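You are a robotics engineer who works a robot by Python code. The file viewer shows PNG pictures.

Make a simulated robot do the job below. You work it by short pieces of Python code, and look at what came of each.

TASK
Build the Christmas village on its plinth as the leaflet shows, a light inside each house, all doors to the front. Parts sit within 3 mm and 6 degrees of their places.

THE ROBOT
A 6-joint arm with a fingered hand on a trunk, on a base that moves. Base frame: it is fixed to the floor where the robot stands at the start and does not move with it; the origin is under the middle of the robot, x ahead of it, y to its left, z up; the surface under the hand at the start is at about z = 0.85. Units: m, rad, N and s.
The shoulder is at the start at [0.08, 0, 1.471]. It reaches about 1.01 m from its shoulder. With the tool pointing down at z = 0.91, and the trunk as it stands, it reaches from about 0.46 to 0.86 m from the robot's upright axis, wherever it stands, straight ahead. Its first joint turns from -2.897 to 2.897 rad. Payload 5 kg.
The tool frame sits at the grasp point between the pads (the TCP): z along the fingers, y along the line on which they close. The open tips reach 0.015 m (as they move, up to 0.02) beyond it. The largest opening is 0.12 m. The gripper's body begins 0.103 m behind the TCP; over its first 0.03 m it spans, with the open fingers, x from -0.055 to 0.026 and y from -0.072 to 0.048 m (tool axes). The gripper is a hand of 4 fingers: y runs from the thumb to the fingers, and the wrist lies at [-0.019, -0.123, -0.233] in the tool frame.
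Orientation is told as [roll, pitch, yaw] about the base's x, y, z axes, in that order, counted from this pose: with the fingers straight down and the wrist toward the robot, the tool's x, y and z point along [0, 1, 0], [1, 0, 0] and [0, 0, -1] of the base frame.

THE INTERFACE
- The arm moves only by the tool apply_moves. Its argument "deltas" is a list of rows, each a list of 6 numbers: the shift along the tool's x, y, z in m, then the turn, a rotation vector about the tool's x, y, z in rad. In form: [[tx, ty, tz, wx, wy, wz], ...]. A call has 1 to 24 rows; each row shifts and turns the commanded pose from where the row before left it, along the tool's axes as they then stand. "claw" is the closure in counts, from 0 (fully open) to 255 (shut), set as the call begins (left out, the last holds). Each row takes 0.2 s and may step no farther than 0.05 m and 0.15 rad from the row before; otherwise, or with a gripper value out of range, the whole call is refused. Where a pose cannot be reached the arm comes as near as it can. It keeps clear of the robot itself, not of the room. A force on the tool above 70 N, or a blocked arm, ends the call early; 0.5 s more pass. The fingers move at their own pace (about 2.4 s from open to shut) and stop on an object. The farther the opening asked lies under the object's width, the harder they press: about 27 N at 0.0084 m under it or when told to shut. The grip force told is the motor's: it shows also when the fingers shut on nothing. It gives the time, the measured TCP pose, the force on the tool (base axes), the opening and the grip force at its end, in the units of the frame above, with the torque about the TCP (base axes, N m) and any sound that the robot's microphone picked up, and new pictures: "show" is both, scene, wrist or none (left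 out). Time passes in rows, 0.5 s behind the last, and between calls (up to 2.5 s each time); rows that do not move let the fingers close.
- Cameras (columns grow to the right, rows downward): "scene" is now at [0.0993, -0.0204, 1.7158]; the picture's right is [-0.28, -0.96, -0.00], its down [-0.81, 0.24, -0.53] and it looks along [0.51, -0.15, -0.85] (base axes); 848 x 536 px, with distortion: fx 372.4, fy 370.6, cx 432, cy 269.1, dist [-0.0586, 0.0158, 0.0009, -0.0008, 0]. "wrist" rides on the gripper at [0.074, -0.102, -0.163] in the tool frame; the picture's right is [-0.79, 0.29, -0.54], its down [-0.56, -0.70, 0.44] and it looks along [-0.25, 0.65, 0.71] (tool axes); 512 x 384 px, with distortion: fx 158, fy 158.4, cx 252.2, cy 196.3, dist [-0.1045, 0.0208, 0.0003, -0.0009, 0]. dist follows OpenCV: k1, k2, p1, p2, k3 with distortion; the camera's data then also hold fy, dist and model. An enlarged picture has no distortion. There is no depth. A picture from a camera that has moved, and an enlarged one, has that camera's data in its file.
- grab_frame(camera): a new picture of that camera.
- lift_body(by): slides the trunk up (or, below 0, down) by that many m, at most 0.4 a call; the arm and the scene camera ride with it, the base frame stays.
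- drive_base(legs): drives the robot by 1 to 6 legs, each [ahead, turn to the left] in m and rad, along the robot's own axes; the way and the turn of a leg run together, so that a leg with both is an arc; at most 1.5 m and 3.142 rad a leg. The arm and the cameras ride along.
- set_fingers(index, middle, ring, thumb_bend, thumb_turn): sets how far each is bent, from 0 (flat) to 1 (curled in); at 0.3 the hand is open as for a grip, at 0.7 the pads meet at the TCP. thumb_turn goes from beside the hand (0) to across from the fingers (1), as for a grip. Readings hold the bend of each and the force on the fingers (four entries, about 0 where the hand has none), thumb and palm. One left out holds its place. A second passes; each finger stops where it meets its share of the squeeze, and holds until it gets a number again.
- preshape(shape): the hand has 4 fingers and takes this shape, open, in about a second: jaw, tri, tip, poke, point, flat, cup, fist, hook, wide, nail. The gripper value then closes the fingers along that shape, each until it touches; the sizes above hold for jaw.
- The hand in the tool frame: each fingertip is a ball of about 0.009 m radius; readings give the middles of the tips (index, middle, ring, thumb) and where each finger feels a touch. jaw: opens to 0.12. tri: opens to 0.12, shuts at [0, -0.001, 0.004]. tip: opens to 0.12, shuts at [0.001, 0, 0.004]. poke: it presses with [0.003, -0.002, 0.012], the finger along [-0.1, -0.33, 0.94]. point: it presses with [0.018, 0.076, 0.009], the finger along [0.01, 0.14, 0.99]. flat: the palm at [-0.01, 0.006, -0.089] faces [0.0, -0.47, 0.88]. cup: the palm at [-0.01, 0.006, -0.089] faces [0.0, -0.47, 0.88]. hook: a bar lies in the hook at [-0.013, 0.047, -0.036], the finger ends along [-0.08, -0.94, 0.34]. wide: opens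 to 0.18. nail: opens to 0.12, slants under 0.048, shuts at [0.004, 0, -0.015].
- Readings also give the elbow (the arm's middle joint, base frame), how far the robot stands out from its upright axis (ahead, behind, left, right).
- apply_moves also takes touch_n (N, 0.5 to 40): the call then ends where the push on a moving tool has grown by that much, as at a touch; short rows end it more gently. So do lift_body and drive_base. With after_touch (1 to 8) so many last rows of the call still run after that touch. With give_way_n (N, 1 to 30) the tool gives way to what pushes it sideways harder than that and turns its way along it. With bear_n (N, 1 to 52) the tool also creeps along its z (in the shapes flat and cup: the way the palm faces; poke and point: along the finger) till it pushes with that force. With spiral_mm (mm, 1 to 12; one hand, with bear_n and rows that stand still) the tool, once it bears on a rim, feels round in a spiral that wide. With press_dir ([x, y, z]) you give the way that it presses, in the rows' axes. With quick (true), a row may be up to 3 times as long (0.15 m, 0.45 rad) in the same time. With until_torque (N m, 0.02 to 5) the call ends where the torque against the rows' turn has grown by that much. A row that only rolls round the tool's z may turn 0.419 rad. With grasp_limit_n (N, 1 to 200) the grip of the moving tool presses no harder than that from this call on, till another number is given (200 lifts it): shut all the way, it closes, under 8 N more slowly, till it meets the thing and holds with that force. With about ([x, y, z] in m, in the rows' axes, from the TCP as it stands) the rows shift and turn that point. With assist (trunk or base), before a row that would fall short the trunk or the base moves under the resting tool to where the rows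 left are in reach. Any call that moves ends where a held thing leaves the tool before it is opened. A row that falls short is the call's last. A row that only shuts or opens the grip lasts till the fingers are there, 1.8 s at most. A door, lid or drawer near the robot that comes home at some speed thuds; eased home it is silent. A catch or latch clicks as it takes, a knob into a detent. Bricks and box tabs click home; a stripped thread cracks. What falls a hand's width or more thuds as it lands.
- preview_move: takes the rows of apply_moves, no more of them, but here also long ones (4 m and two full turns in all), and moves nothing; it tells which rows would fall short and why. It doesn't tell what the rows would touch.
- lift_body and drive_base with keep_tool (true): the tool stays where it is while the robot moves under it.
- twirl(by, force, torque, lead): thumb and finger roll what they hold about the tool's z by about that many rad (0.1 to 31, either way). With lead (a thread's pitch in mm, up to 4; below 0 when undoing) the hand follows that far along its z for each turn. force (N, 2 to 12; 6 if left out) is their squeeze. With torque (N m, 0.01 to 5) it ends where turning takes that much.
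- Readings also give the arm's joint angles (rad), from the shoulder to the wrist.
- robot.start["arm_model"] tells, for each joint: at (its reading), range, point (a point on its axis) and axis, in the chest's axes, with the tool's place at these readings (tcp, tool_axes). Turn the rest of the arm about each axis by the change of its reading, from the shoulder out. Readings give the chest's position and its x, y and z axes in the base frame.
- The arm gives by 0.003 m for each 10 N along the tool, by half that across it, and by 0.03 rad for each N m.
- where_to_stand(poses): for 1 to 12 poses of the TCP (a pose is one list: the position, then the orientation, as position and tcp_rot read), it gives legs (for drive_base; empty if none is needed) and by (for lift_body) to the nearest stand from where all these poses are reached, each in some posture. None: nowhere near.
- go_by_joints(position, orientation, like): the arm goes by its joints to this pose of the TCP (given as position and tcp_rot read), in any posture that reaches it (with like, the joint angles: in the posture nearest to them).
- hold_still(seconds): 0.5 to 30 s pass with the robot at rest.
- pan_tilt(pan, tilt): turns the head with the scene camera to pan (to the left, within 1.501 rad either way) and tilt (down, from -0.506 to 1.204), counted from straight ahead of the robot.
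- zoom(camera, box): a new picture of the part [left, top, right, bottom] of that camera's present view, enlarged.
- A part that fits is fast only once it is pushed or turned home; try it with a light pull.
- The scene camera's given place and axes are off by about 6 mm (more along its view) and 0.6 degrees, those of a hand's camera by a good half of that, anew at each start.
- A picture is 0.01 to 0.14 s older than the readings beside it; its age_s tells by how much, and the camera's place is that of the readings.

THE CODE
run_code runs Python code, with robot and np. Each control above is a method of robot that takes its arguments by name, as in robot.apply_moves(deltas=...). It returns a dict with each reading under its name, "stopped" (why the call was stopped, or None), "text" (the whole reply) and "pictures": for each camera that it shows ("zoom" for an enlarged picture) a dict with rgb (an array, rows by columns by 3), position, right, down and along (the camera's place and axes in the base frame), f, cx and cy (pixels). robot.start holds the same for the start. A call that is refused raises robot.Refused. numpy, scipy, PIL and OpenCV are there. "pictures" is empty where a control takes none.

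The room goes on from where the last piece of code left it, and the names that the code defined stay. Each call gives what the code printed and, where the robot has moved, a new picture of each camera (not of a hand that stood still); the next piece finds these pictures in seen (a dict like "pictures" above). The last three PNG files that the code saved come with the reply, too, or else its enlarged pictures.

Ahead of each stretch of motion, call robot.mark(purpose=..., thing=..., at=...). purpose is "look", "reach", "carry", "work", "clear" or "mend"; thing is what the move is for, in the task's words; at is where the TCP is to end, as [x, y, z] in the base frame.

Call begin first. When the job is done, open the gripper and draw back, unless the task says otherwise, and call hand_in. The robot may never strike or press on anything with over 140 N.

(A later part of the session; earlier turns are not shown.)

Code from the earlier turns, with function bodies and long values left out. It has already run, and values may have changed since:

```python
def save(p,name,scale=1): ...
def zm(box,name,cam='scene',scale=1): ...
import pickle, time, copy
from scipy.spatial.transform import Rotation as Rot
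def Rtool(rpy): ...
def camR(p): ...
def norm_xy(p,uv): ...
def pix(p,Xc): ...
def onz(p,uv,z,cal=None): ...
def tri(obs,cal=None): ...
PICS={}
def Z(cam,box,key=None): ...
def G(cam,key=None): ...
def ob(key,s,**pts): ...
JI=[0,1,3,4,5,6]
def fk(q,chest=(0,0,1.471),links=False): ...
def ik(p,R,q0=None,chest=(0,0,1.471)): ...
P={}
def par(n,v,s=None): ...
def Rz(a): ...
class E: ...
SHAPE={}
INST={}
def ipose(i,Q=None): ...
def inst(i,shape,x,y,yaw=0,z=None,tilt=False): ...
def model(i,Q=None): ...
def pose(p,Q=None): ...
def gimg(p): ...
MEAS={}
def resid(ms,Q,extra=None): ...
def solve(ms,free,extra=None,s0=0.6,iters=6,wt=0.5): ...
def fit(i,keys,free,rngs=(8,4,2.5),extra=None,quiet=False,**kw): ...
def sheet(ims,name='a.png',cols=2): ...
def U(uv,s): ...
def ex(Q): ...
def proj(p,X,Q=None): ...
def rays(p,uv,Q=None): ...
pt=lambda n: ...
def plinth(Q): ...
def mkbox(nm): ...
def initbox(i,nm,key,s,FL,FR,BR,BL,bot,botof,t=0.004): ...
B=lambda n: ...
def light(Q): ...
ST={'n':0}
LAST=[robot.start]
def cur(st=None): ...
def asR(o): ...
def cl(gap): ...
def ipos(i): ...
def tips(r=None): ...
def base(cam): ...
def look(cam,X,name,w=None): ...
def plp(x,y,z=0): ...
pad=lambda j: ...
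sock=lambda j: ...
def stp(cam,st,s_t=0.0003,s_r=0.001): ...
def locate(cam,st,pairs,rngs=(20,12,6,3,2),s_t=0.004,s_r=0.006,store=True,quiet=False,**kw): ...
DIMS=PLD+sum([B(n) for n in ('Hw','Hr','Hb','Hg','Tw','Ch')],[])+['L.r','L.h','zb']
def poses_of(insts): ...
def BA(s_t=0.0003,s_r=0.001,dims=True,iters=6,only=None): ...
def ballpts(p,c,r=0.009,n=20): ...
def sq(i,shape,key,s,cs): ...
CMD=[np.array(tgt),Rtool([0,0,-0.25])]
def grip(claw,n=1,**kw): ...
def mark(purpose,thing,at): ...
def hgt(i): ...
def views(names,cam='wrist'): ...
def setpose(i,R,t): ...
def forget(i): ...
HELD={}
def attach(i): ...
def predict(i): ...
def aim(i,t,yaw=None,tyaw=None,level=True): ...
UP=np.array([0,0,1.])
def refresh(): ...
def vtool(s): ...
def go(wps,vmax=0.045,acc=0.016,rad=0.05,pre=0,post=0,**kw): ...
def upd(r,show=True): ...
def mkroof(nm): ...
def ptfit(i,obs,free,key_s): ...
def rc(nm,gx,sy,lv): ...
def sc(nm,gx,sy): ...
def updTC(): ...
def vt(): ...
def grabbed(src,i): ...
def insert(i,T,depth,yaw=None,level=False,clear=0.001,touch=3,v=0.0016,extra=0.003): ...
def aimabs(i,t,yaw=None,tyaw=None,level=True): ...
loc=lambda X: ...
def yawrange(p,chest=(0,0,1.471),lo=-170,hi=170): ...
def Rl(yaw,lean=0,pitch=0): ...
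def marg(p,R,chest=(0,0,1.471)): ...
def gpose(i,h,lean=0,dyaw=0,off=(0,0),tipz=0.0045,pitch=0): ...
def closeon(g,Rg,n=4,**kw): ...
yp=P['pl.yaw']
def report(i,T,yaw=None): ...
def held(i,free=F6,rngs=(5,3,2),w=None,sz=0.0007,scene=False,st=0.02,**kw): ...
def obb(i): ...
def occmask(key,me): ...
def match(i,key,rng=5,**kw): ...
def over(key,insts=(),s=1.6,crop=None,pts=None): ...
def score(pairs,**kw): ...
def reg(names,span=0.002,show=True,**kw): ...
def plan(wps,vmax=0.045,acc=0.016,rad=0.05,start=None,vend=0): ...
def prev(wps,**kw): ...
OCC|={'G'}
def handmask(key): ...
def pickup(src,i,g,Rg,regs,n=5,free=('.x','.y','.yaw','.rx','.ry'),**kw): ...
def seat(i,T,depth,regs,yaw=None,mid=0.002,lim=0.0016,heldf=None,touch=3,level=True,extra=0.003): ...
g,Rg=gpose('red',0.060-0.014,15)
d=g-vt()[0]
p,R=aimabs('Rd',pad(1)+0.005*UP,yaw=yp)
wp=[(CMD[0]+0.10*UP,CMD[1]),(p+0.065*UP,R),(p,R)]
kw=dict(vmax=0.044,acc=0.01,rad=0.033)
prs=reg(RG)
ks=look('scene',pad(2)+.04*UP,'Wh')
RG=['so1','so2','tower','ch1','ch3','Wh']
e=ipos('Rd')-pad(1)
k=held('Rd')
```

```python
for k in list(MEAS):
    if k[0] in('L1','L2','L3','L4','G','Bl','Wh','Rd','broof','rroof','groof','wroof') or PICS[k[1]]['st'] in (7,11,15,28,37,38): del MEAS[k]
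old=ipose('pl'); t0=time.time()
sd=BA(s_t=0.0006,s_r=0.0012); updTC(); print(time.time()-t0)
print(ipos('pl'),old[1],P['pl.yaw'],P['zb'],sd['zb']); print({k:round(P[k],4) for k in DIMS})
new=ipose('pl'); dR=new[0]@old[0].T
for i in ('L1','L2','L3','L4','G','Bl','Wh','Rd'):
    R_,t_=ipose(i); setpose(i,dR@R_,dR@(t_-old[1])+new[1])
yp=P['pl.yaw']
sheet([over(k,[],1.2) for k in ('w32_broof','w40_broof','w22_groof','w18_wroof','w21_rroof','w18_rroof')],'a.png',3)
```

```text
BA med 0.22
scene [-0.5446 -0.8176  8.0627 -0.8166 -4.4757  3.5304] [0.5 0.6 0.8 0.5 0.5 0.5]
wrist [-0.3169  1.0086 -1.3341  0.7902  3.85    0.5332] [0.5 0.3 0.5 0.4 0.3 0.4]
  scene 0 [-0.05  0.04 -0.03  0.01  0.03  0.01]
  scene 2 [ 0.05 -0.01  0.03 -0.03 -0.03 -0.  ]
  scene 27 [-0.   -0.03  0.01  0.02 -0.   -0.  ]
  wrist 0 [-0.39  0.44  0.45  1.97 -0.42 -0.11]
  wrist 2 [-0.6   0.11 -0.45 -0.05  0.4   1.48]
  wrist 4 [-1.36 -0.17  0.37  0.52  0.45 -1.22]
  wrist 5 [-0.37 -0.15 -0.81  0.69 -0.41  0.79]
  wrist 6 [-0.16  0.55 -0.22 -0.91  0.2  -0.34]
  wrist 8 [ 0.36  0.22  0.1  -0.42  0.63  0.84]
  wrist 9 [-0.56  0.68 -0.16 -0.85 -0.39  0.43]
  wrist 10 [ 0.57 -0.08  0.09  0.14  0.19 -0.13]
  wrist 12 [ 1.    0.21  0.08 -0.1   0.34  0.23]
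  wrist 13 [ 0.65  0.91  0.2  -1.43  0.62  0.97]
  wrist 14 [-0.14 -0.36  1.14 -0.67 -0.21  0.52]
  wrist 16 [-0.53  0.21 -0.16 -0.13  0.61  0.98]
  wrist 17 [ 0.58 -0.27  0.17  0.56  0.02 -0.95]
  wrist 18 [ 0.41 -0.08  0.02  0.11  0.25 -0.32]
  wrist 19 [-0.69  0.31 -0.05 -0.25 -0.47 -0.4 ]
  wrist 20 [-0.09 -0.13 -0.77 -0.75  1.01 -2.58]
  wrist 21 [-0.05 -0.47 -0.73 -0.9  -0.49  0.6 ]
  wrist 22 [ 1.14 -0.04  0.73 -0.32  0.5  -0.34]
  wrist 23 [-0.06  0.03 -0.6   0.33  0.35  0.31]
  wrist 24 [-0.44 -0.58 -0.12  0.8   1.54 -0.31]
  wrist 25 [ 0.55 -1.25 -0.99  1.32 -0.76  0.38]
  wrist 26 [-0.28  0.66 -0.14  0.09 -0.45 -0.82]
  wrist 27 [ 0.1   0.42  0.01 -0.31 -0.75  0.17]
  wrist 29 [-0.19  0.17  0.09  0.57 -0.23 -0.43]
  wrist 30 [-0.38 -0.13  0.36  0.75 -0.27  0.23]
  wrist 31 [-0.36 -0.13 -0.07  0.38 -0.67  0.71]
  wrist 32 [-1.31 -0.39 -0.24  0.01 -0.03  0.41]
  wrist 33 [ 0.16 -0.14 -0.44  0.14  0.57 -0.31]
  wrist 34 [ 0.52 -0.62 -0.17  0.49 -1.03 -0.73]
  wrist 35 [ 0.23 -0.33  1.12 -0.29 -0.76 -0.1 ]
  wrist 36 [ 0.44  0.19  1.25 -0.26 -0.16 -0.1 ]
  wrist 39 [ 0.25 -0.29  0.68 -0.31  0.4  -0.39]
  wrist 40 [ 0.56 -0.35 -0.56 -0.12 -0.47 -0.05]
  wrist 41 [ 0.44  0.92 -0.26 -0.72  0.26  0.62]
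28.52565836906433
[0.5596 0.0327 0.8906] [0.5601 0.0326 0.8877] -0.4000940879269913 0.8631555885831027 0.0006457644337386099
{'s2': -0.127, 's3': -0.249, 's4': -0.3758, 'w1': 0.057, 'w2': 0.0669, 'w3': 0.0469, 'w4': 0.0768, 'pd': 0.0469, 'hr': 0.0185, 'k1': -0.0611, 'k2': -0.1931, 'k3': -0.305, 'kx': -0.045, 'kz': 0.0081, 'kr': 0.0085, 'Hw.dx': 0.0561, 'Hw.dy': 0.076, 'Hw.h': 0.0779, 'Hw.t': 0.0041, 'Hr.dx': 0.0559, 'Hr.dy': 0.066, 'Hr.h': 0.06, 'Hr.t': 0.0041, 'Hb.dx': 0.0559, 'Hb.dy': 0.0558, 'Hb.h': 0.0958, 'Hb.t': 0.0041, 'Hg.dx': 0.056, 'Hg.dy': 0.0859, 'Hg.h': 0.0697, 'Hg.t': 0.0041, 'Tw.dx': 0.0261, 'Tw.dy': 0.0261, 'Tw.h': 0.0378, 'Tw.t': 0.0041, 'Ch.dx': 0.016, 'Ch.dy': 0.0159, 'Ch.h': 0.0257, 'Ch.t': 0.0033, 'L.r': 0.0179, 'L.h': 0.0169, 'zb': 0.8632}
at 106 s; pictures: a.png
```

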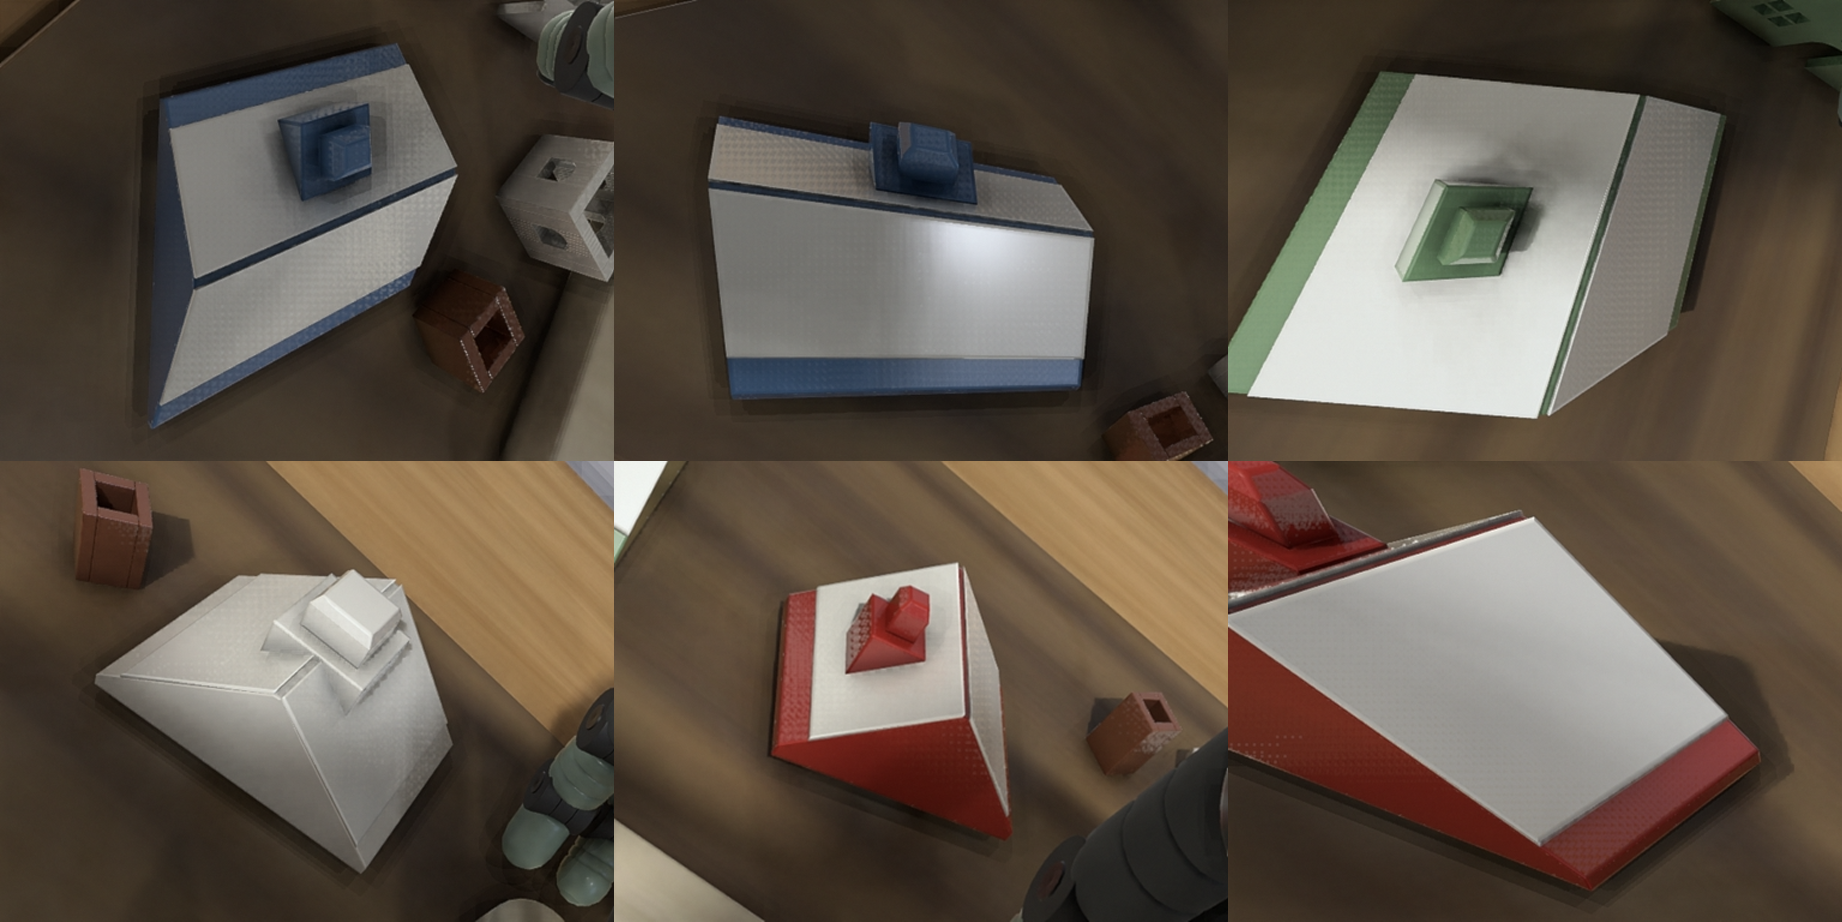

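```python
def mkroof(nm):
    def f(Q):
        e=E(); W,D,b,k=Q[nm+'.W'],Q['R.D'],Q['R.e'],Q['R.k']; H=b+k*W/2; Hs=H+Q['R.ts']; y1=Q['R.y1']; y2=Q[nm+'.y2']; Ds=Q['R.Ds']
        for s in (1,-1):
            ns=np.array([0,s*k,1]); ns/=np.linalg.norm(ns)
            e.seg((-D/2,s*W/2,b),(D/2,s*W/2,b),ns,(0,s,0),tag='eave'); e.seg((-D/2,s*W/2,0),(D/2,s*W/2,0),(0,s,0),tag='bot')
            e.seg((s*D/2,-W/2,0),(s*D/2,W/2,0),(s,0,0),tag='bot',n=12)
            e.seg((-Ds/2,s*y2,Hs-k*y2),(Ds/2,s*y2,Hs-k*y2),ns,tag='snow',n=10); e.seg((-Ds/2,s*y1,Hs-k*y1),(Ds/2,s*y1,Hs-k*y1),ns,tag='ridge',n=10,lo=.05,hi=.95)
            for g in (1,-1):
                e.seg((g*Ds/2,s*y2,Hs-k*y2),(g*Ds/2,s*y1,Hs-k*y1),ns,tag='rake',n=10)
        pb=Q[nm+'.pb']; e.rect((0,Q[nm+'.py']),pb,pb,Q[nm+'.pz'],n=6,tag='seat')
        pt=Q[nm+'.pt']; e.rect((0,Q[nm+'.py']),pt,pt,Q[nm+'.pz']+Q[nm+'.ph'],n=4,tag='peg')
        return e
    SHAPE[nm]=f
par('R.e',0.003);par('R.k',0.93);par('R.ts',0.0012);par('R.y1',0.0008);par('R.Ds',0.058);par('R.D',0.058)
for nm,W in dict(Rr=.074,Rw=.084,Rb=.064,Rg=.094).items():
    par(nm+'.W',W);par(nm+'.y2',W/2*0.86);par(nm+'.pt',0.006 if nm!='Rw' else 0.0145);par(nm+'.ph',0.009); par(nm+'.h',0.003+0.93*W/2); mkroof(nm)
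pg=lambda nm,gx,sy:(lambda Q:(gx*Q[nm+'.pt']/2,Q[nm+'.py']+sy*Q[nm+'.pt']/2,Q[nm+'.pz']+Q[nm+'.ph']))
def sn(nm,gx,sy,w): return lambda Q:(gx*Q['R.Ds']/2,sy*(Q[nm+'.y2'] if w else Q['R.y1']),Q['R.e']+Q['R.k']*(Q[nm+'.W']/2-(Q[nm+'.y2'] if w else Q['R.y1']))+Q['R.ts'])
o2=lambda u,v:(u-614,v); o3=lambda u,v:(u-1228,v); o4=lambda u,v:(u,v-461); o5=lambda u,v:(u-614,v-461)
P['broof.z']=P['zb']+0.006
n='Rb';a='w32_broof';b='w40_broof'
ptfit('broof',[(a,1.2,sn(n,-1,1,1),(170,129)),(a,1.2,sn(n,1,1,1),(409,64)),(a,1.2,sn(n,-1,1,0),(196,278)),(a,1.2,sn(n,1,1,0),(457,167)),(a,1.2,sn(n,-1,-1,1),(160,406)),(a,1.2,sn(n,1,-1,1),(417,267)),(a,1.2,rc(n,-1,-1,0),(150,428)),
 (b,1.2,sn(n,-1,-1,1),o2(727,357)),(b,1.2,sn(n,1,-1,1),o2(1085,358)),(b,1.2,sn(n,-1,-1,0),o2(708,187)),(b,1.2,sn(n,1,-1,0),o2(1093,238)),(b,1.2,rc(n,-1,-1,0),o2(732,399)),(b,1.2,rc(n,1,-1,0),o2(1080,390)),
 (b,1.2,sc(n,-1,-1),o2(875,191)),(b,1.2,sc(n,1,-1),o2(977,205)),(b,1.2,sc(n,-1,1),o2(870,123)),(b,1.2,sc(n,1,1),o2(972,141)),(a,1.2,sc(n,-1,-1),(302,201)),(a,1.2,sc(n,1,1),(369,104)),(a,1.2,sc(n,-1,1),(299,124))],
 ['.x','.y','.z','.yaw','Rb.y2','R.k','Rb.py','Rb.pz','R.Ds'],0)
n='Rg';a='w22_groof'
P['groof.z']=P['rroof.z']=P['wroof.z']=P['broof.z']
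ptfit('groof',[(a,1.2,sn(n,1,1,1),o3(1414,74)),(a,1.2,sn(n,-1,1,1),o3(1248,395)),(a,1.2,sn(n,1,1,0),o3(1641,95)),(a,1.2,sn(n,-1,1,0),o3(1537,417)),(a,1.2,sc(n,1,1),o3(1447,183)),(a,1.2,sc(n,1,-1),o3(1532,187)),(a,1.2,sc(n,-1,-1),o3(1502,276)),(a,1.2,sc(n,-1,1),o3(1404,281)),
  ('s0_6',1.6,sc(n,1,-1),(326,167)),('s0_6',1.6,sc(n,-1,-1),(392,165)),('s0_6',1.6,rc(n,1,1,0),(247,367)),('s0_6',1.6,rc(n,-1,1,0),(480,357))],['.x','.y','.yaw','Rg.y2','Rg.py','Rg.pz'],0)
n='Rr';a='w14_rroof'
ptfit('rroof',[(a,1.5,sn(n,1,1,1),(40,364)),(a,1.5,sn(n,1,1,0),(229,105)),(a,1.5,sn(n,-1,1,0),(626,343)),(a,1.5,sc(n,1,1),(243,359)),(a,1.5,sc(n,1,-1),(338,260)),(a,1.5,sc(n,-1,-1),(447,320)),(a,1.5,sc(n,-1,1),(366,423)),
  ('w21_rroof',1.2,sn(n,-1,1,1),o5(810,738)),('w21_rroof',1.2,sn(n,1,1,1),o5(818,587)),('w21_rroof',1.2,sc(n,-1,-1),o5(925,661)),('w21_rroof',1.2,sc(n,1,1),o5(872,595)),('s0_6',1.6,rc(n,-1,1,0),(718,440)),('s0_6',1.6,rc(n,-1,-1,0),(998,365))],['.x','.y','.yaw','Rr.y2','Rr.py','Rr.pz'],0)
n='Rw';a='w18_wroof';b='w14_wroof'
ptfit('wroof',[(a,1.2,rc(n,-1,1,0),o4(96,686)),(a,1.2,rc(n,-1,-1,0),o4(362,872)),(a,1.2,sc(n,-1,1),o4(275,621)),(a,1.2,sc(n,-1,-1),o4(361,689)),(a,1.2,sc(n,1,-1),o4(409,641)),(b,1.5,sc(n,-1,1),(1223-768,290)),(b,1.5,sc(n,1,1),(1147-768,191)),(b,1.5,sc(n,-1,-1),(1291-768,258)),
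  ('s2_wroof',1.6,rc(n,-1,1,0),(364,511)),('s2_wroof',1.6,rc(n,-1,-1,0),(695,511))],['.x','.y','.yaw','Rw.pz'],0)
RV=dict(broof=['s0_8','w8_broof','w32_broof','w40_broof'],groof=['s0_6','s2_mid','w9_groof','w22_groof','w21_groof'],rroof=['s0_6','s2_mid','w9_rroof','w14_rroof','w21_rroof'],wroof=['s2_wroof','w9_wroof','w14_wroof','w18_wroof'])
hm=lambda k:handmask(k) if PICS[k]['cam']=='wrist' else None
fr=sum([[i+k for k in ('.x','.y','.z','.yaw')]+[INST[i]+k for k in ('.W','.y2','.pz','.pb')+(('.py',) if i!='wroof' else ())] for i in RV],[])+['R.D','R.e','R.k','R.ts','R.y1','R.Ds']
for rng in (3,2,2):
    ms=[m for i in RV for m in (match(i,k,rng,mask=hm(k),notags=['peg']) for k in RV[i]) if m]; sd,med=solve(ms,fr)
print(med,{k:round(P[k],4) for k in fr})
OC=set(OCC); OCC.clear()
sheet([over(k,[i],1.2) for i,k in (('broof','w32_broof'),('groof','w22_groof'),('wroof','w18_wroof'),('rroof','w21_rroof'),('rroof','w14_rroof'),('wroof','w14_wroof'))],'a.png',3); OCC|=OC
```

```text
broof rms 0.95 broof.x=0.5988(0.1) broof.y=0.1949(0.1) broof.z=0.8715(0.3) broof.yaw=-1.1666(1.7) Rb.y2=0.0261(0.1) R.k=0.8803(13.6) Rb.py=0.0140(0.1) Rb.pz=0.0277(0.4) R.Ds=0.0579(0.1)
groof rms 1.14 groof.x=0.6293(0.1) groof.y=-0.2128(0.1) groof.yaw=1.3346(2.7) Rg.y2=0.0412(0.2) Rg.py=0.0213(0.2) Rg.pz=0.0348(0.5)
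rroof rms 0.90 rroof.x=0.5669(0.1) rroof.y=-0.3145(0.1) rroof.yaw=0.0027(2.7) Rr.y2=0.0310(0.2) Rr.py=0.0163(0.2) Rr.pz=0.0299(0.3)
wroof rms 1.77 wroof.x=0.5717(0.1) wroof.y=-0.4695(0.1) wroof.yaw=-0.2855(4.0) Rw.pz=0.0418(0.2)
0.31676851642217985 {'broof.x': 0.599, 'broof.y': 0.195, 'broof.z': 0.8697, 'broof.yaw': -1.1666, 'Rb.W': 0.0639, 'Rb.y2': 0.0261, 'Rb.pz': 0.0294, 'Rb.pb': 0.0161, 'Rb.py': 0.0138, 'groof.x': 0.6293, 'groof.y': -0.2126, 'groof.z': 0.8701, 'groof.yaw': 1.3367, 'Rg.W': 0.0942, 'Rg.y2': 0.0411, 'Rg.pz': 0.0371, 'Rg.pb': 0.016, 'Rg.py': 0.0215, 'rroof.x': 0.567, 'rroof.y': -0.3145, 'rroof.z': 0.8696, 'rroof.yaw': 0.0016, 'Rr.W': 0.0739, 'Rr.y2': 0.0311, 'Rr.pz': 0.0322, 'Rr.pb': 0.016, 'Rr.py': 0.0166, 'wroof.x': 0.572, 'wroof.y': -0.4695, 'wroof.z': 0.8698, 'wroof.yaw': -0.2913, 'Rw.W': 0.0842, 'Rw.y2': 0.0358, 'Rw.pz': 0.0437, 'Rw.pb': 0.0263, 'R.D': 0.0579, 'R.e': 0.0042, 'R.k': 0.9205, 'R.ts': 0.0008, 'R.y1': 0.0009, 'R.Ds': 0.0583}
at 106 s; pictures: a.png
```

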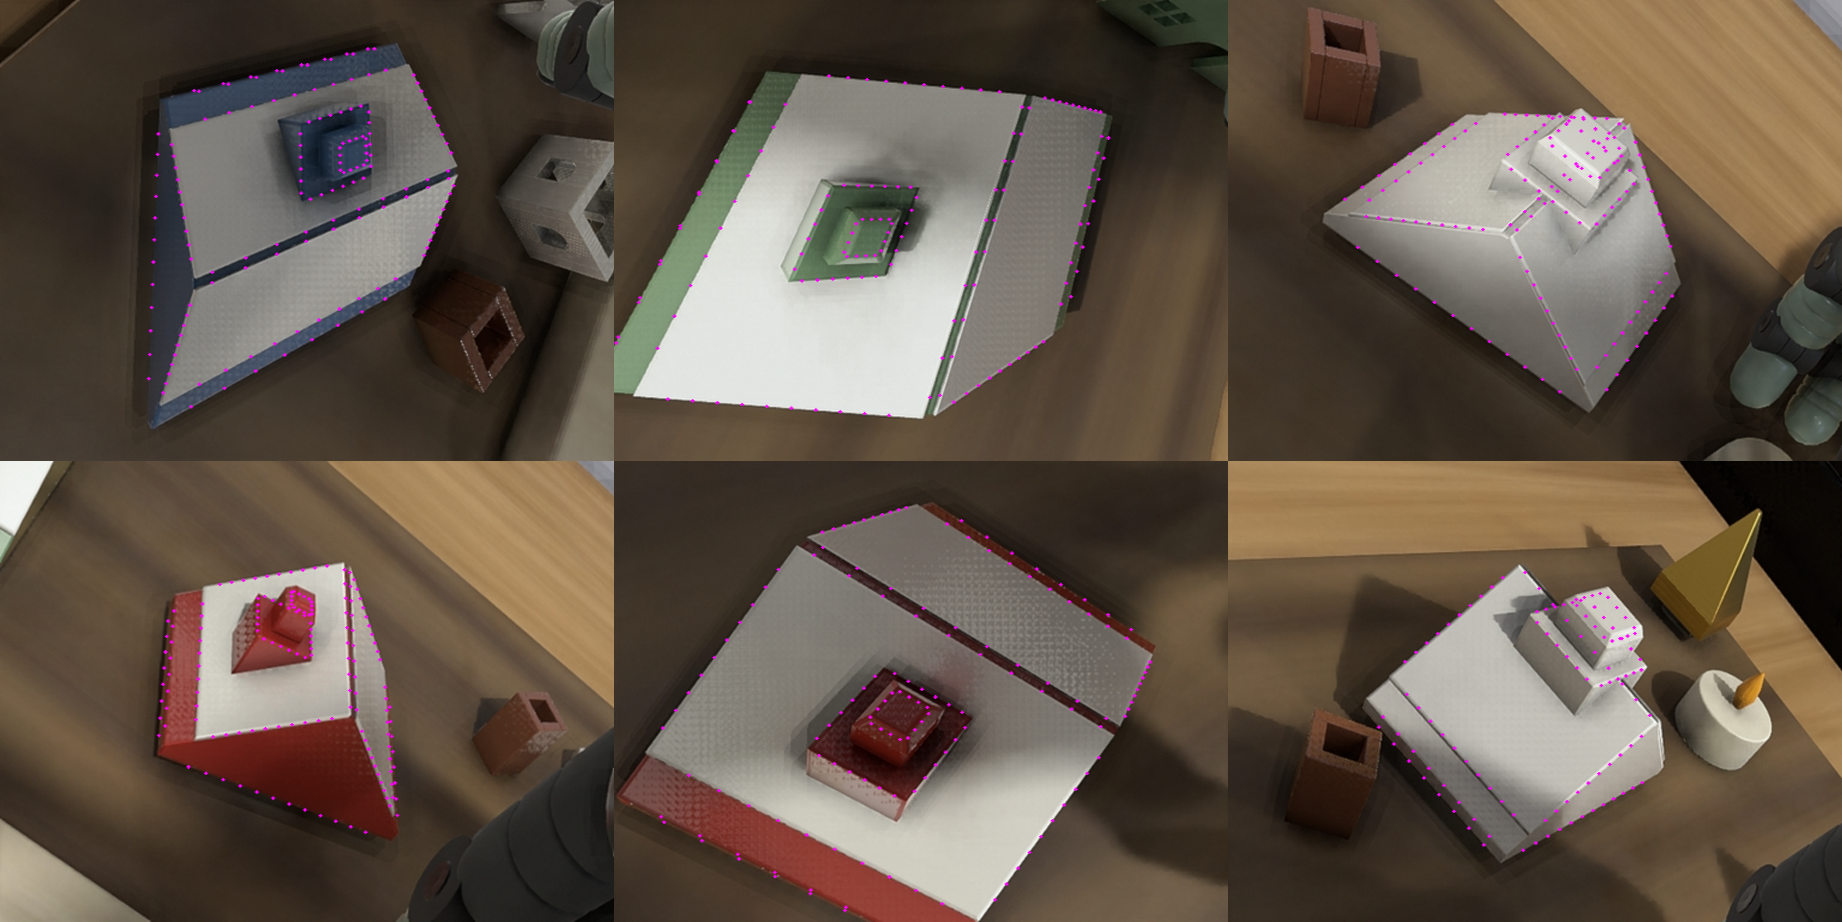

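```python
for nm in ('Rr','Rw','Rb','Rg'): P[nm+'.h']=P['R.e']+P['R.k']*P[nm+'.W']/2
fr=[n+k for n in ('Rr','Rw','Rb','Rg') for k in ('.pt','.ph')]
for rng in (4,2.5):
    ms=[m for i in RV for m in (match(i,k,rng,mask=hm(k),tags=['peg']) for k in RV[i]) if m]; sd,med=solve(ms,fr)
print({k:round(P[k],4) for k in fr})
OCC|={'broof','groof','rroof','wroof'}
EXTRA={'tgold':(np.array([0.4468,-0.4765]),0.018,0.93),'twhite':(np.array([0.3561,-0.5087]),0.018,0.975),'tgreen':(np.array([0.3166,-0.4207]),0.018,0.95),'spire':(np.array([0.559,-0.612]),0.02,0.92)}
def hspheres(gap,shape='tri'):
    y=gap/2+0.009; S=[]
    for x in ((0.011,-0.011) if shape=='tri' else (0.0,)):
        S+=[('fing',x,y,.0045,.0095),('fing',x,y+.009,-.018,.0115),('fing',x,.5*y+.036,-.045,.013),('fing',x,.045,-.09,.015)]
    if shape!='tri': S+=[('mid',-.014,.035,-.05,.016),('mid',-.014,.01,-.055,.014)]
    S+=[('ring',-.036,.035,-.055,.016),('ring',-.035,.01,-.055,.014),('ring',-.033,-.008,-.068,.01)]
    S+=[('thumb',0,-y,.0035,.0105),('thumb',0,-y-.002,-.015,.0125),('thumb',0,-y-.003,-.035,.014),('thenar',-.005,-.5*y-.015,-.065,.022),('thenar',-.01,-.035,-.095,.03)]
    S+=[('body',-.015,-.035,-.135,.042),('body',-.015,.01,-.135,.042),('body',-.017,-.075,-.18,.045),('wrist',-.019,-.123,-.233,.062),('cam',.077,-.109,-.17,.02),('cam',.045,-.11,-.195,.012)]
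    return [s[0] for s in S],np.array([s[1:4] for s in S]),np.array([s[4] for s in S])
def dist_to(j,X):
    if j in EXTRA:
        c,r,top=EXTRA[j]; return np.hypot(np.maximum(np.linalg.norm(X[:,:2]-c,axis=1)-r,0),np.maximum(X[:,2]-top,0))
    if j=='pl': R,t=ipose('pl'); lo,hi=np.array([-.067,-.442,-.03]),np.array([.041,.066,-.005])
    else: R,t=ipose(j); lo,hi=obb(j); 
    if j!='pl' and INST[j][0]=='R': hi=hi.copy(); hi[2]=max(P[INST[j]+'.h'],P[INST[j]+'.pz']+.01)
    a=(X-t)@R; return np.linalg.norm(np.maximum(np.maximum(lo-a,a-hi),0),axis=1)
def clear(poses,gap,shape='tri',skip=(),carry=None,lim=0.02,chest=None):
    nm,C,r=hspheres(gap,shape); best={}; q=np.array(LAST[0]['joint angles'])[JI]; chest=chest or LAST[0]['chest position']
    dense=[]
    for (a,Ra),(b,Rb) in zip(poses[:-1],poses[1:]): dense+=[(a,Ra),((a+b)/2,Ra)]
    dense.append(poses[-1])
    for n,(p,R) in enumerate(dense):
        X=C@R.T+p; rr=r; N=list(nm)
        if n%2==0:
            q,e=ik(p,R,q0=q,chest=chest); L=fk(q,chest,True)[1]; el,wr=L[2],L[4]
            X=np.vstack([X]+[el+(wr-el)*f for f in np.linspace(0,1,6)]); rr=np.r_[r,0.07,0.06,.055,.05,.05,.05]; N+=['arm']*6
        if carry is not None:
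            X=np.vstack([X,carry@R.T+p]); rr=np.r_[rr,np.zeros(len(carry))]; N+=['load']*len(carry)
        for j in list(OCC|set(EXTRA)|{'pl'}):
            if j in skip: continue
            d=dist_to(j,X)-rr; m=d.argmin()
            if j not in best or d[m]<best[j][0]: best[j]=(d[m],N[m],n//2)
    out={j:(round(float(v[0])*1000),v[1],v[2]) for j,v in best.items() if v[0]<lim}; print('clearance',out); return out
def loadpts(i):
    lo,hi=obb(i); R,t=ipose(i); p,Rt=vt(); lo=lo-[0,0,0.007 if INST[i][0] in 'RS' else 0]
    pts=np.array([[x,y,lo[2]] for x in (lo[0],0,hi[0]) for y in (lo[1],0,hi[1])]); return (pts@R.T+t-p)@Rt
def check(wp,gap,shape='tri',skip=(),carry=None,**kw):
    rows,ps=plan(wp,start=tuple(CMD),**kw); ok=prev(wp,**kw); c=clear([tuple(CMD)]+ps,gap,shape,skip,None if carry is None else loadpts(carry)); return ok,c
GH=dict(broof=0.013,rroof=0.015,wroof=0.018,groof=0.020)
for i in GH:
    for lean in (0,15):
        g,Rg=gpose(i,GH[i],lean); print(i,lean,marg(g,Rg),end=' '); clear([(g,Rg)],0.074,skip=(i,),lim=0.06)
```

```text
{'Rr.pt': 0.0061, 'Rr.ph': 0.0106, 'Rw.pt': 0.0148, 'Rw.ph': 0.011, 'Rb.pt': 0.006, 'Rb.ph': 0.0098, 'Rg.pt': 0.0062, 'Rg.ph': 0.0104}
broof 0 e0.0 el1.28 w-1.78 r-0.65 clearance {'tower': (7, 'fing', 0), 'ch1': (18, 'fing', 0), 'pl': (45, 'fing', 0)}
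broof 15 e0.0 el0.95 w-1.87 r-0.63 clearance {'tower': (12, 'fing', 0), 'ch1': (19, 'fing', 0), 'pl': (50, 'fing', 0)}
rroof 0 e0.0 el1.48 w-1.29 r0.44 clearance {'Bl': (59, 'cam', 0), 'ch2': (55, 'ring', 0), 'groof': (49, 'fing', 0), 'pl': (47, 'thumb', 0), 'G': (55, 'thumb', 0)}
rroof 15 e0.0 el1.61 w-1.15 r0.22 clearance {'Bl': (32, 'cam', 0), 'groof': (36, 'fing', 0), 'pl': (45, 'thumb', 0), 'G': (52, 'thumb', 0)}
wroof 0 e0.0 el1.10 w-1.11 r0.39 clearance {'tgold': (49, 'thumb', 0), 'ch2': (51, 'fing', 0)}
wroof 15 e0.0 el1.25 w-1.01 r0.13 clearance {'tgold': (54, 'thumb', 0), 'ch2': (51, 'fing', 0)}
groof 0 e0.0 el0.76 w-1.70 r0.61 clearance {'rroof': (16, 'thumb', 0)}
groof 15 e0.0 el1.13 w-1.65 r0.69 clearance {'rroof': (13, 'thumb', 0)}
at 106 s; pictures: none, as the robot has not moved
```

```python
del HELD['Rd']
g,Rg=gpose('broof',GH['broof'],12)
mark('reach','blue roof',g)
wp=[(CMD[0]+0.06*UP,CMD[1]),(g+0.10*UP,Rg),(g,Rg)]
kw=dict(rad=0.035,acc=0.011,vmax=0.046)
ok,c=check(wp,0.074,skip=('broof',),**kw); assert ok and all(v[0]>2 for v in c.values())
r=go(wp,pre=1,claw=cl(0.074),**kw)
prs=reg(['broof','tower','ch1','ch3','Rd'])
print('g-vt',(g-vt()[0])*1000,Rot.from_matrix(Rg@vt()[1].T).as_rotvec()*1000)
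ks=look('scene',pad(1)+.03*UP,'Rd')
sheet([over(prs[0][1],['broof'],1.4),over(ks,['Rd','Wh'],1)],'a.png')
```

```text
13 would fall short: row 8 (row 8: joint 5 at its end (1 is at the shoulder); short by 0.015 m and 0.07 rad; another posture of the arm reaches the last pose; with assist the robot looks for a place from which the rows are in reach)
clearance {'tower': (11, 'fing', 13), 'ch1': (18, 'fing', 12), 'Rd': (5, 'thumb', 1)}
Traceback (most recent call last):
  File "code62", line 7, in <module>
    ok,c=check(wp,0.074,skip=('broof',),**kw); assert ok and all(v[0]>2 for v in c.values())
                                                      ^^^^^^^^^^^^^^^^^^^^^^^^^^^^^^^^^^^^^^
AssertionError
at 106 s; pictures: scene, wrist
```

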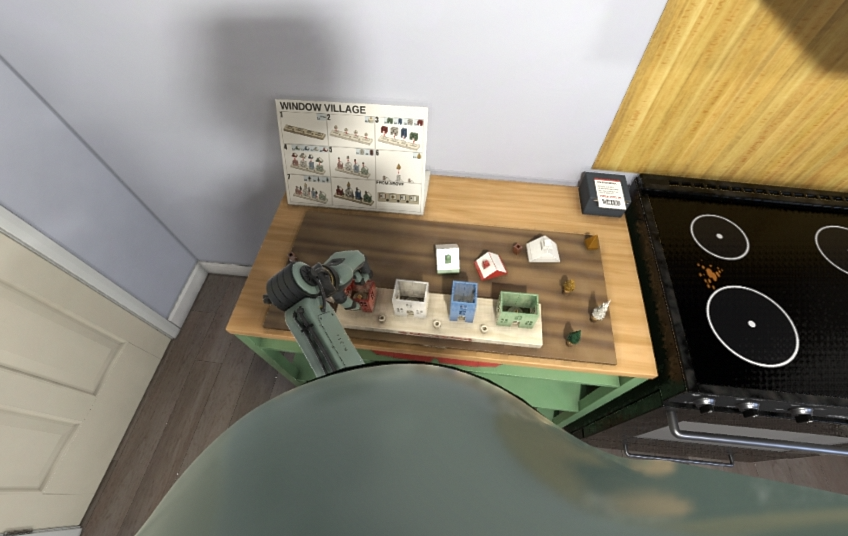

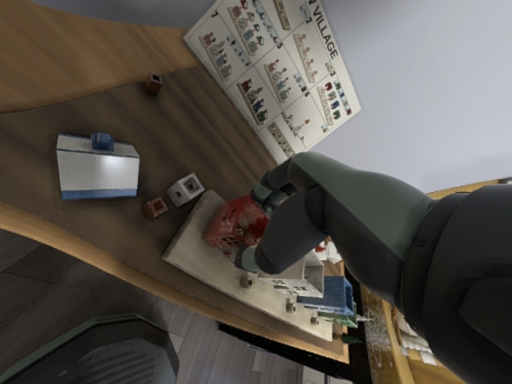

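```python
for lean in (0,-8):
    g,Rg=gpose('broof',GH['broof'],lean)
    wp=[(CMD[0]+0.05*UP,CMD[1]),(g+0.085*UP,Rl(-1.05,lean)),(g+0.04*UP,Rg),(g,Rg)]
    ok,c=check(wp,0.074,skip=('broof',),**kw)
    print(marg(g+.085*UP,Rl(-1.05,lean)),marg(g+.05*UP,Rg),'place',marg(pad(3)+.11*UP,Rl(yp,lean)),marg(pad(3)+.16*UP,Rl(yp,lean)))
```

```text
12 every row is in reach
clearance {'tower': (7, 'fing', 12), 'ch1': (18, 'fing', 11), 'Rd': (5, 'thumb', 1)}
e0.0 el1.54 w-1.91 r-0.69 e0.0 el1.41 w-1.89 r-0.67 place e0.0 el2.27 w-1.57 r0.10 e0.0 el2.36 w-1.74 r0.10
13 every row is in reach
clearance {'tower': (4, 'fing', 13), 'ch1': (18, 'fing', 13), 'Rd': (5, 'thumb', 1)}
e0.0 el1.65 w-1.83 r-0.68 e0.0 el1.52 w-1.81 r-0.68 place e0.0 el2.24 w-1.58 r0.27 e0.0 el2.33 w-1.74 r0.27
at 106 s; pictures: scene, wrist
```

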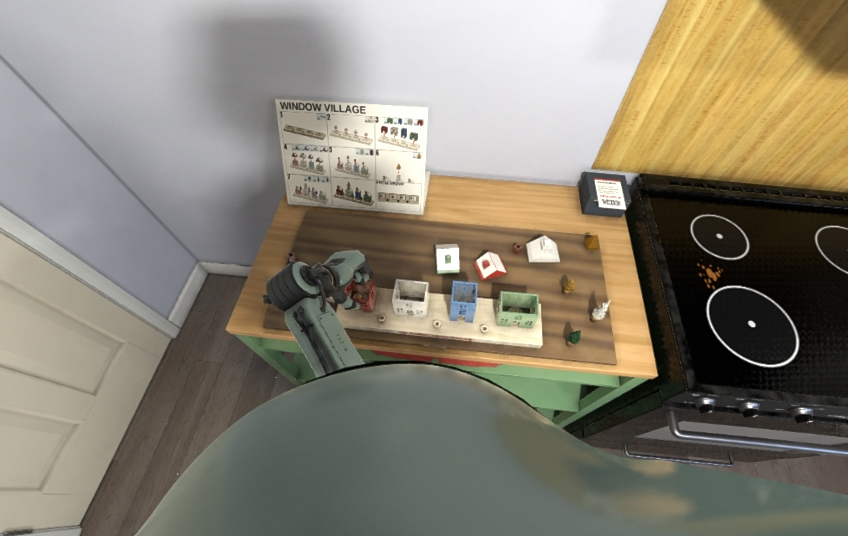

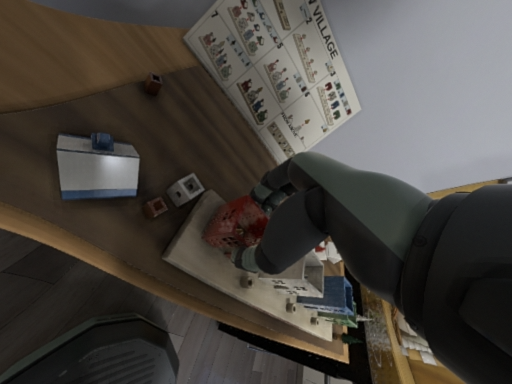

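```python
g,Rg=gpose('broof',GH['broof'],0)
mark('reach','blue roof',g)
wp=[(CMD[0]+0.055*UP,CMD[1]),(g+0.09*UP,Rl(-1.08,0)),(g+0.04*UP,Rg),(g,Rg)]
kw=dict(rad=0.03,acc=0.01,vmax=0.046)
ok,c=check(wp,0.074,skip=('broof',),**kw); assert ok and all(v[0]>2 for v in c.values())
r=go(wp,pre=1,claw=cl(0.074),**kw)
prs=reg(['broof','tower','ch1','ch3','Rd'],notags=['peg'])
print('g-vt',(g-vt()[0])*1000,Rot.from_matrix(Rg@vt()[1].T).as_rotvec()*1000)
ks=look('scene',pad(1)+.03*UP,'Rd')
sheet([over(prs[0][1],['broof'],1.4),over(ks,['Rd','Wh'],1)],'a.png')
```

```text
13 every row is in reach
clearance {'tower': (7, 'fing', 13), 'ch1': (18, 'fing', 12), 'Rd': (5, 'thumb', 1)}
st42 t=110.0 pos [0.6    0.1956 0.8872] rot [ 0.    -0.001 -1.163] F [0.0, -0.6, -0.3] gap 0.074 grip 0.1 ff [0.0, 0.0, 0.1, 0.0, 0.1, 0.0] stop 
   rows 14 read-cmd mm [ 1.   0.6 -0. ] mrad [-0.9 -0.4  3.6]
scores [165, 165, 165, 164, 163, 157, 101, 60, 50] locate wrist 42 n 251 med 0.27 [ 0.059   0.3976  1.0237 -0.3171 -1.6389 -0.1706] sd [0.24 0.43 0.17 1.84 1.12 0.54]
g-vt [-1.1741  0.1299  0.0293] [-1.2039  0.6187 -3.497 ]
at 110 s; pictures: scene, wrist, a.png
```

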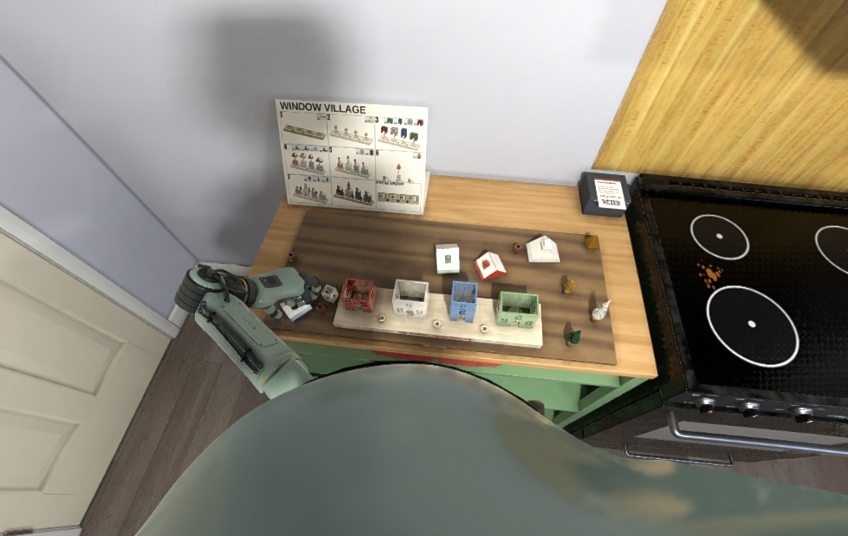

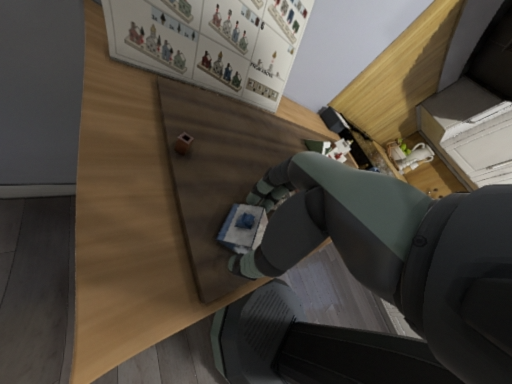

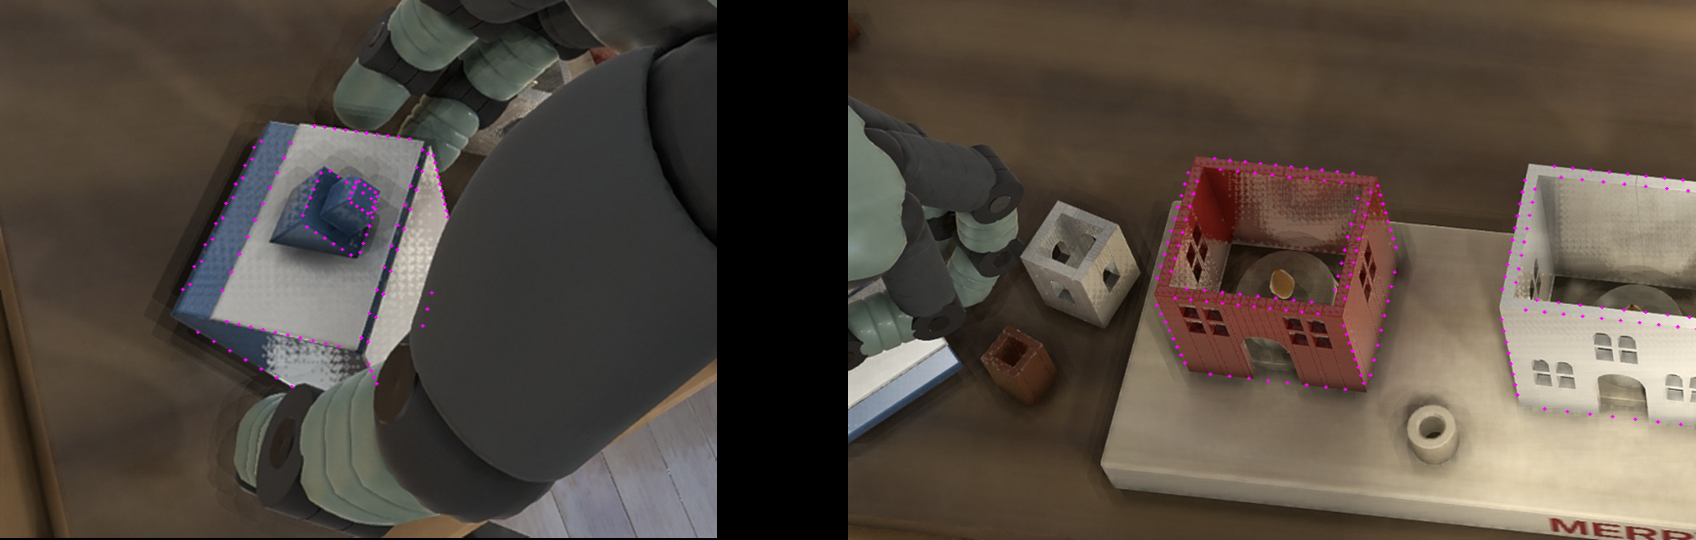

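```python
HS=dict(Rd=1,Wh=2,Bl=3,G=4)
def rehouse(names=HS):
    for h in names:
        k=look('scene',ipos(h)+hgt(h)/2*UP,h); P[h+'.rx']=P[h+'.ry']=0; P[h+'.z']=P['pl.z']-0.0053
        fit(h,[k],['.x','.y','.yaw'],rngs=(3,2),quiet=True); forget(h); report(h,pad(HS[h]))
locate('scene',ST['n'],[('pl',look('scene',sock(j),f'so{j}')) for j in (1,2,3)]+[('ch2',look('scene',ipos('ch2'),'ch2')),('ch3',look('scene',ipos('ch3'),'ch3')),('tower',look('scene',ipos('tower'),'tower'))],rngs=(3,2),s_t=0.0003,s_r=0.0003,store=False)
rehouse()
top=lambda h:ipos(h)+P[INST[h]+'.h']*UP
PLUG=0.0066
k=pickup('broof','Br',g,Rg,['ch3','tower'],n=5)
p,R=aimabs('Br',top('Bl')+(PLUG+0.005)*UP,yaw=P['Bl.yaw'])
mark('carry','blue roof',p-0.0116*UP)
wp=[(CMD[0]+0.055*UP,CMD[1]),(CMD[0]+[-0.015,-0.04,0.15],Rl(-0.7)),(p+0.04*UP,R),(p,R)]
kw=dict(vmax=0.044,acc=0.01,rad=[0.03,0.07,0.025])
ok,c=check(wp,0.058,skip=('Br',),carry='Br',**kw); assert ok and all(v[0]>3 for v in c.values())
go(wp,**kw)
RG=['Bl','Wh','Rd','so2','so3','G']
prs=reg(RG); k=held('Br',rngs=(8,5,3,2)); report('Br',top('Bl'),P['Bl.yaw'])
sheet([over(k,['Br','Bl'],1.5),over(prs[0][1],['Bl','pl'],1.5)],'a.png')
```

```text
locate scene 42 n 448 med 0.19 [-0.0109 -0.1389  0.0356 -0.0453 -0.0725  0.0356] sd [0.19 0.2  0.12 0.21 0.19 0.12]
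Rd err(back,left,up) mm [-0.27 -0.34 -5.3 ] yaw deg -0.92 tilt deg [0. 0.]
Wh err(back,left,up) mm [-0.15 -0.1  -5.3 ] yaw deg -0.69 tilt deg [0. 0.]
Bl err(back,left,up) mm [-0.01 -0.34 -5.3 ] yaw deg 0.29 tilt deg [0. 0.]
G err(back,left,up) mm [-0.02 -0.46 -5.3 ] yaw deg 0.58 tilt deg [0. 0.]
corr [-1.1741  0.1299  0.0293] [-1.2039  0.6187 -3.497 ]
st43 t=111.7 pos [0.5995 0.1959 0.8863] rot [ 0.001 -0.002 -1.175] F [0.5, 0.1, -0.2] gap 0.0531 grip 8.4 ff [3.9, 3.7, 0.1, 0.0, 7.5, 0.1] stop 
  | mean force: [0.16, -0.21, 0.18] | touch: [[0.0118, 0.0286, 0.0051], [-0.0108, 0.0287, 0.0046], -, [-0.0001, -0.0304, 0.0042]]
   rows 6 read-cmd mm [ 1.7  0.8 -0.9] mrad [-0.3 -2.3 -4.9]
scores [76, 76, 70, 68, 52, 40, 26, 24, 19] locate wrist 43 n 130 med 0.27 [-0.0432  1.1645  0.9292 -1.2466 -0.3915  0.6622] sd [0.62 0.62 0.28 2.48 2.3  1.06]
Br n 119 med 0.30 .x=0.5987(0.1) .y=0.1955(0.1) .yaw=-1.1681(3.9) .rx=0.0046(4.1) .ry=0.0079(4.3)
  shift [-0.2613  0.5833  0.    ] -0.001508798775803566
in tool mm [-0.9  0.  16.6]
18 every row is in reach
clearance {'Bl': (5, 'load', 18), 'tower': (12, 'fing', 0), 'ch1': (12, 'load', 0)}
st44 t=115.7 pos [ 0.462  -0.1973  1.0096] rot [ 0.005 -0.01  -0.403] F [0.1, 0.6, -0.6] gap 0.0519 grip 7.7 ff [3.5, 3.7, 0.0, 0.0, 7.5, 0.0] stop 
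  | touch: [[0.0108, 0.0284, 0.0042], [-0.0105, 0.0279, 0.0054], -, [0.0017, -0.0301, 0.0046]]
   rows 18 read-cmd mm [-1.6 -0.9  0.2] mrad [-1.9 -1.1 -3.6]
scores [231, 230, 230, 230, 230, 229, 118, 104, 62] locate wrist 44 n 327 med 0.24 [ 1.8246  1.2302 -0.6513  1.1847  0.1373 -0.4174] sd [0.2  0.26 0.15 0.94 0.8  0.42]
Br n 114 med 0.35 .x=0.4613(0.2) .y=-0.1982(0.2) .z=0.9923(0.4) .yaw=-0.3966(4.2) .rx=-0.0065(4.1) .ry=0.0070(5.6)
   moved in hand mm [ 0.04  0.14 -0.44]
Br err(back,left,up) mm [-0.6  -1.57 11.22] yaw deg -0.09 tilt deg [-0.5   0.23]
at 116 s; pictures: scene, wrist, a.png
```

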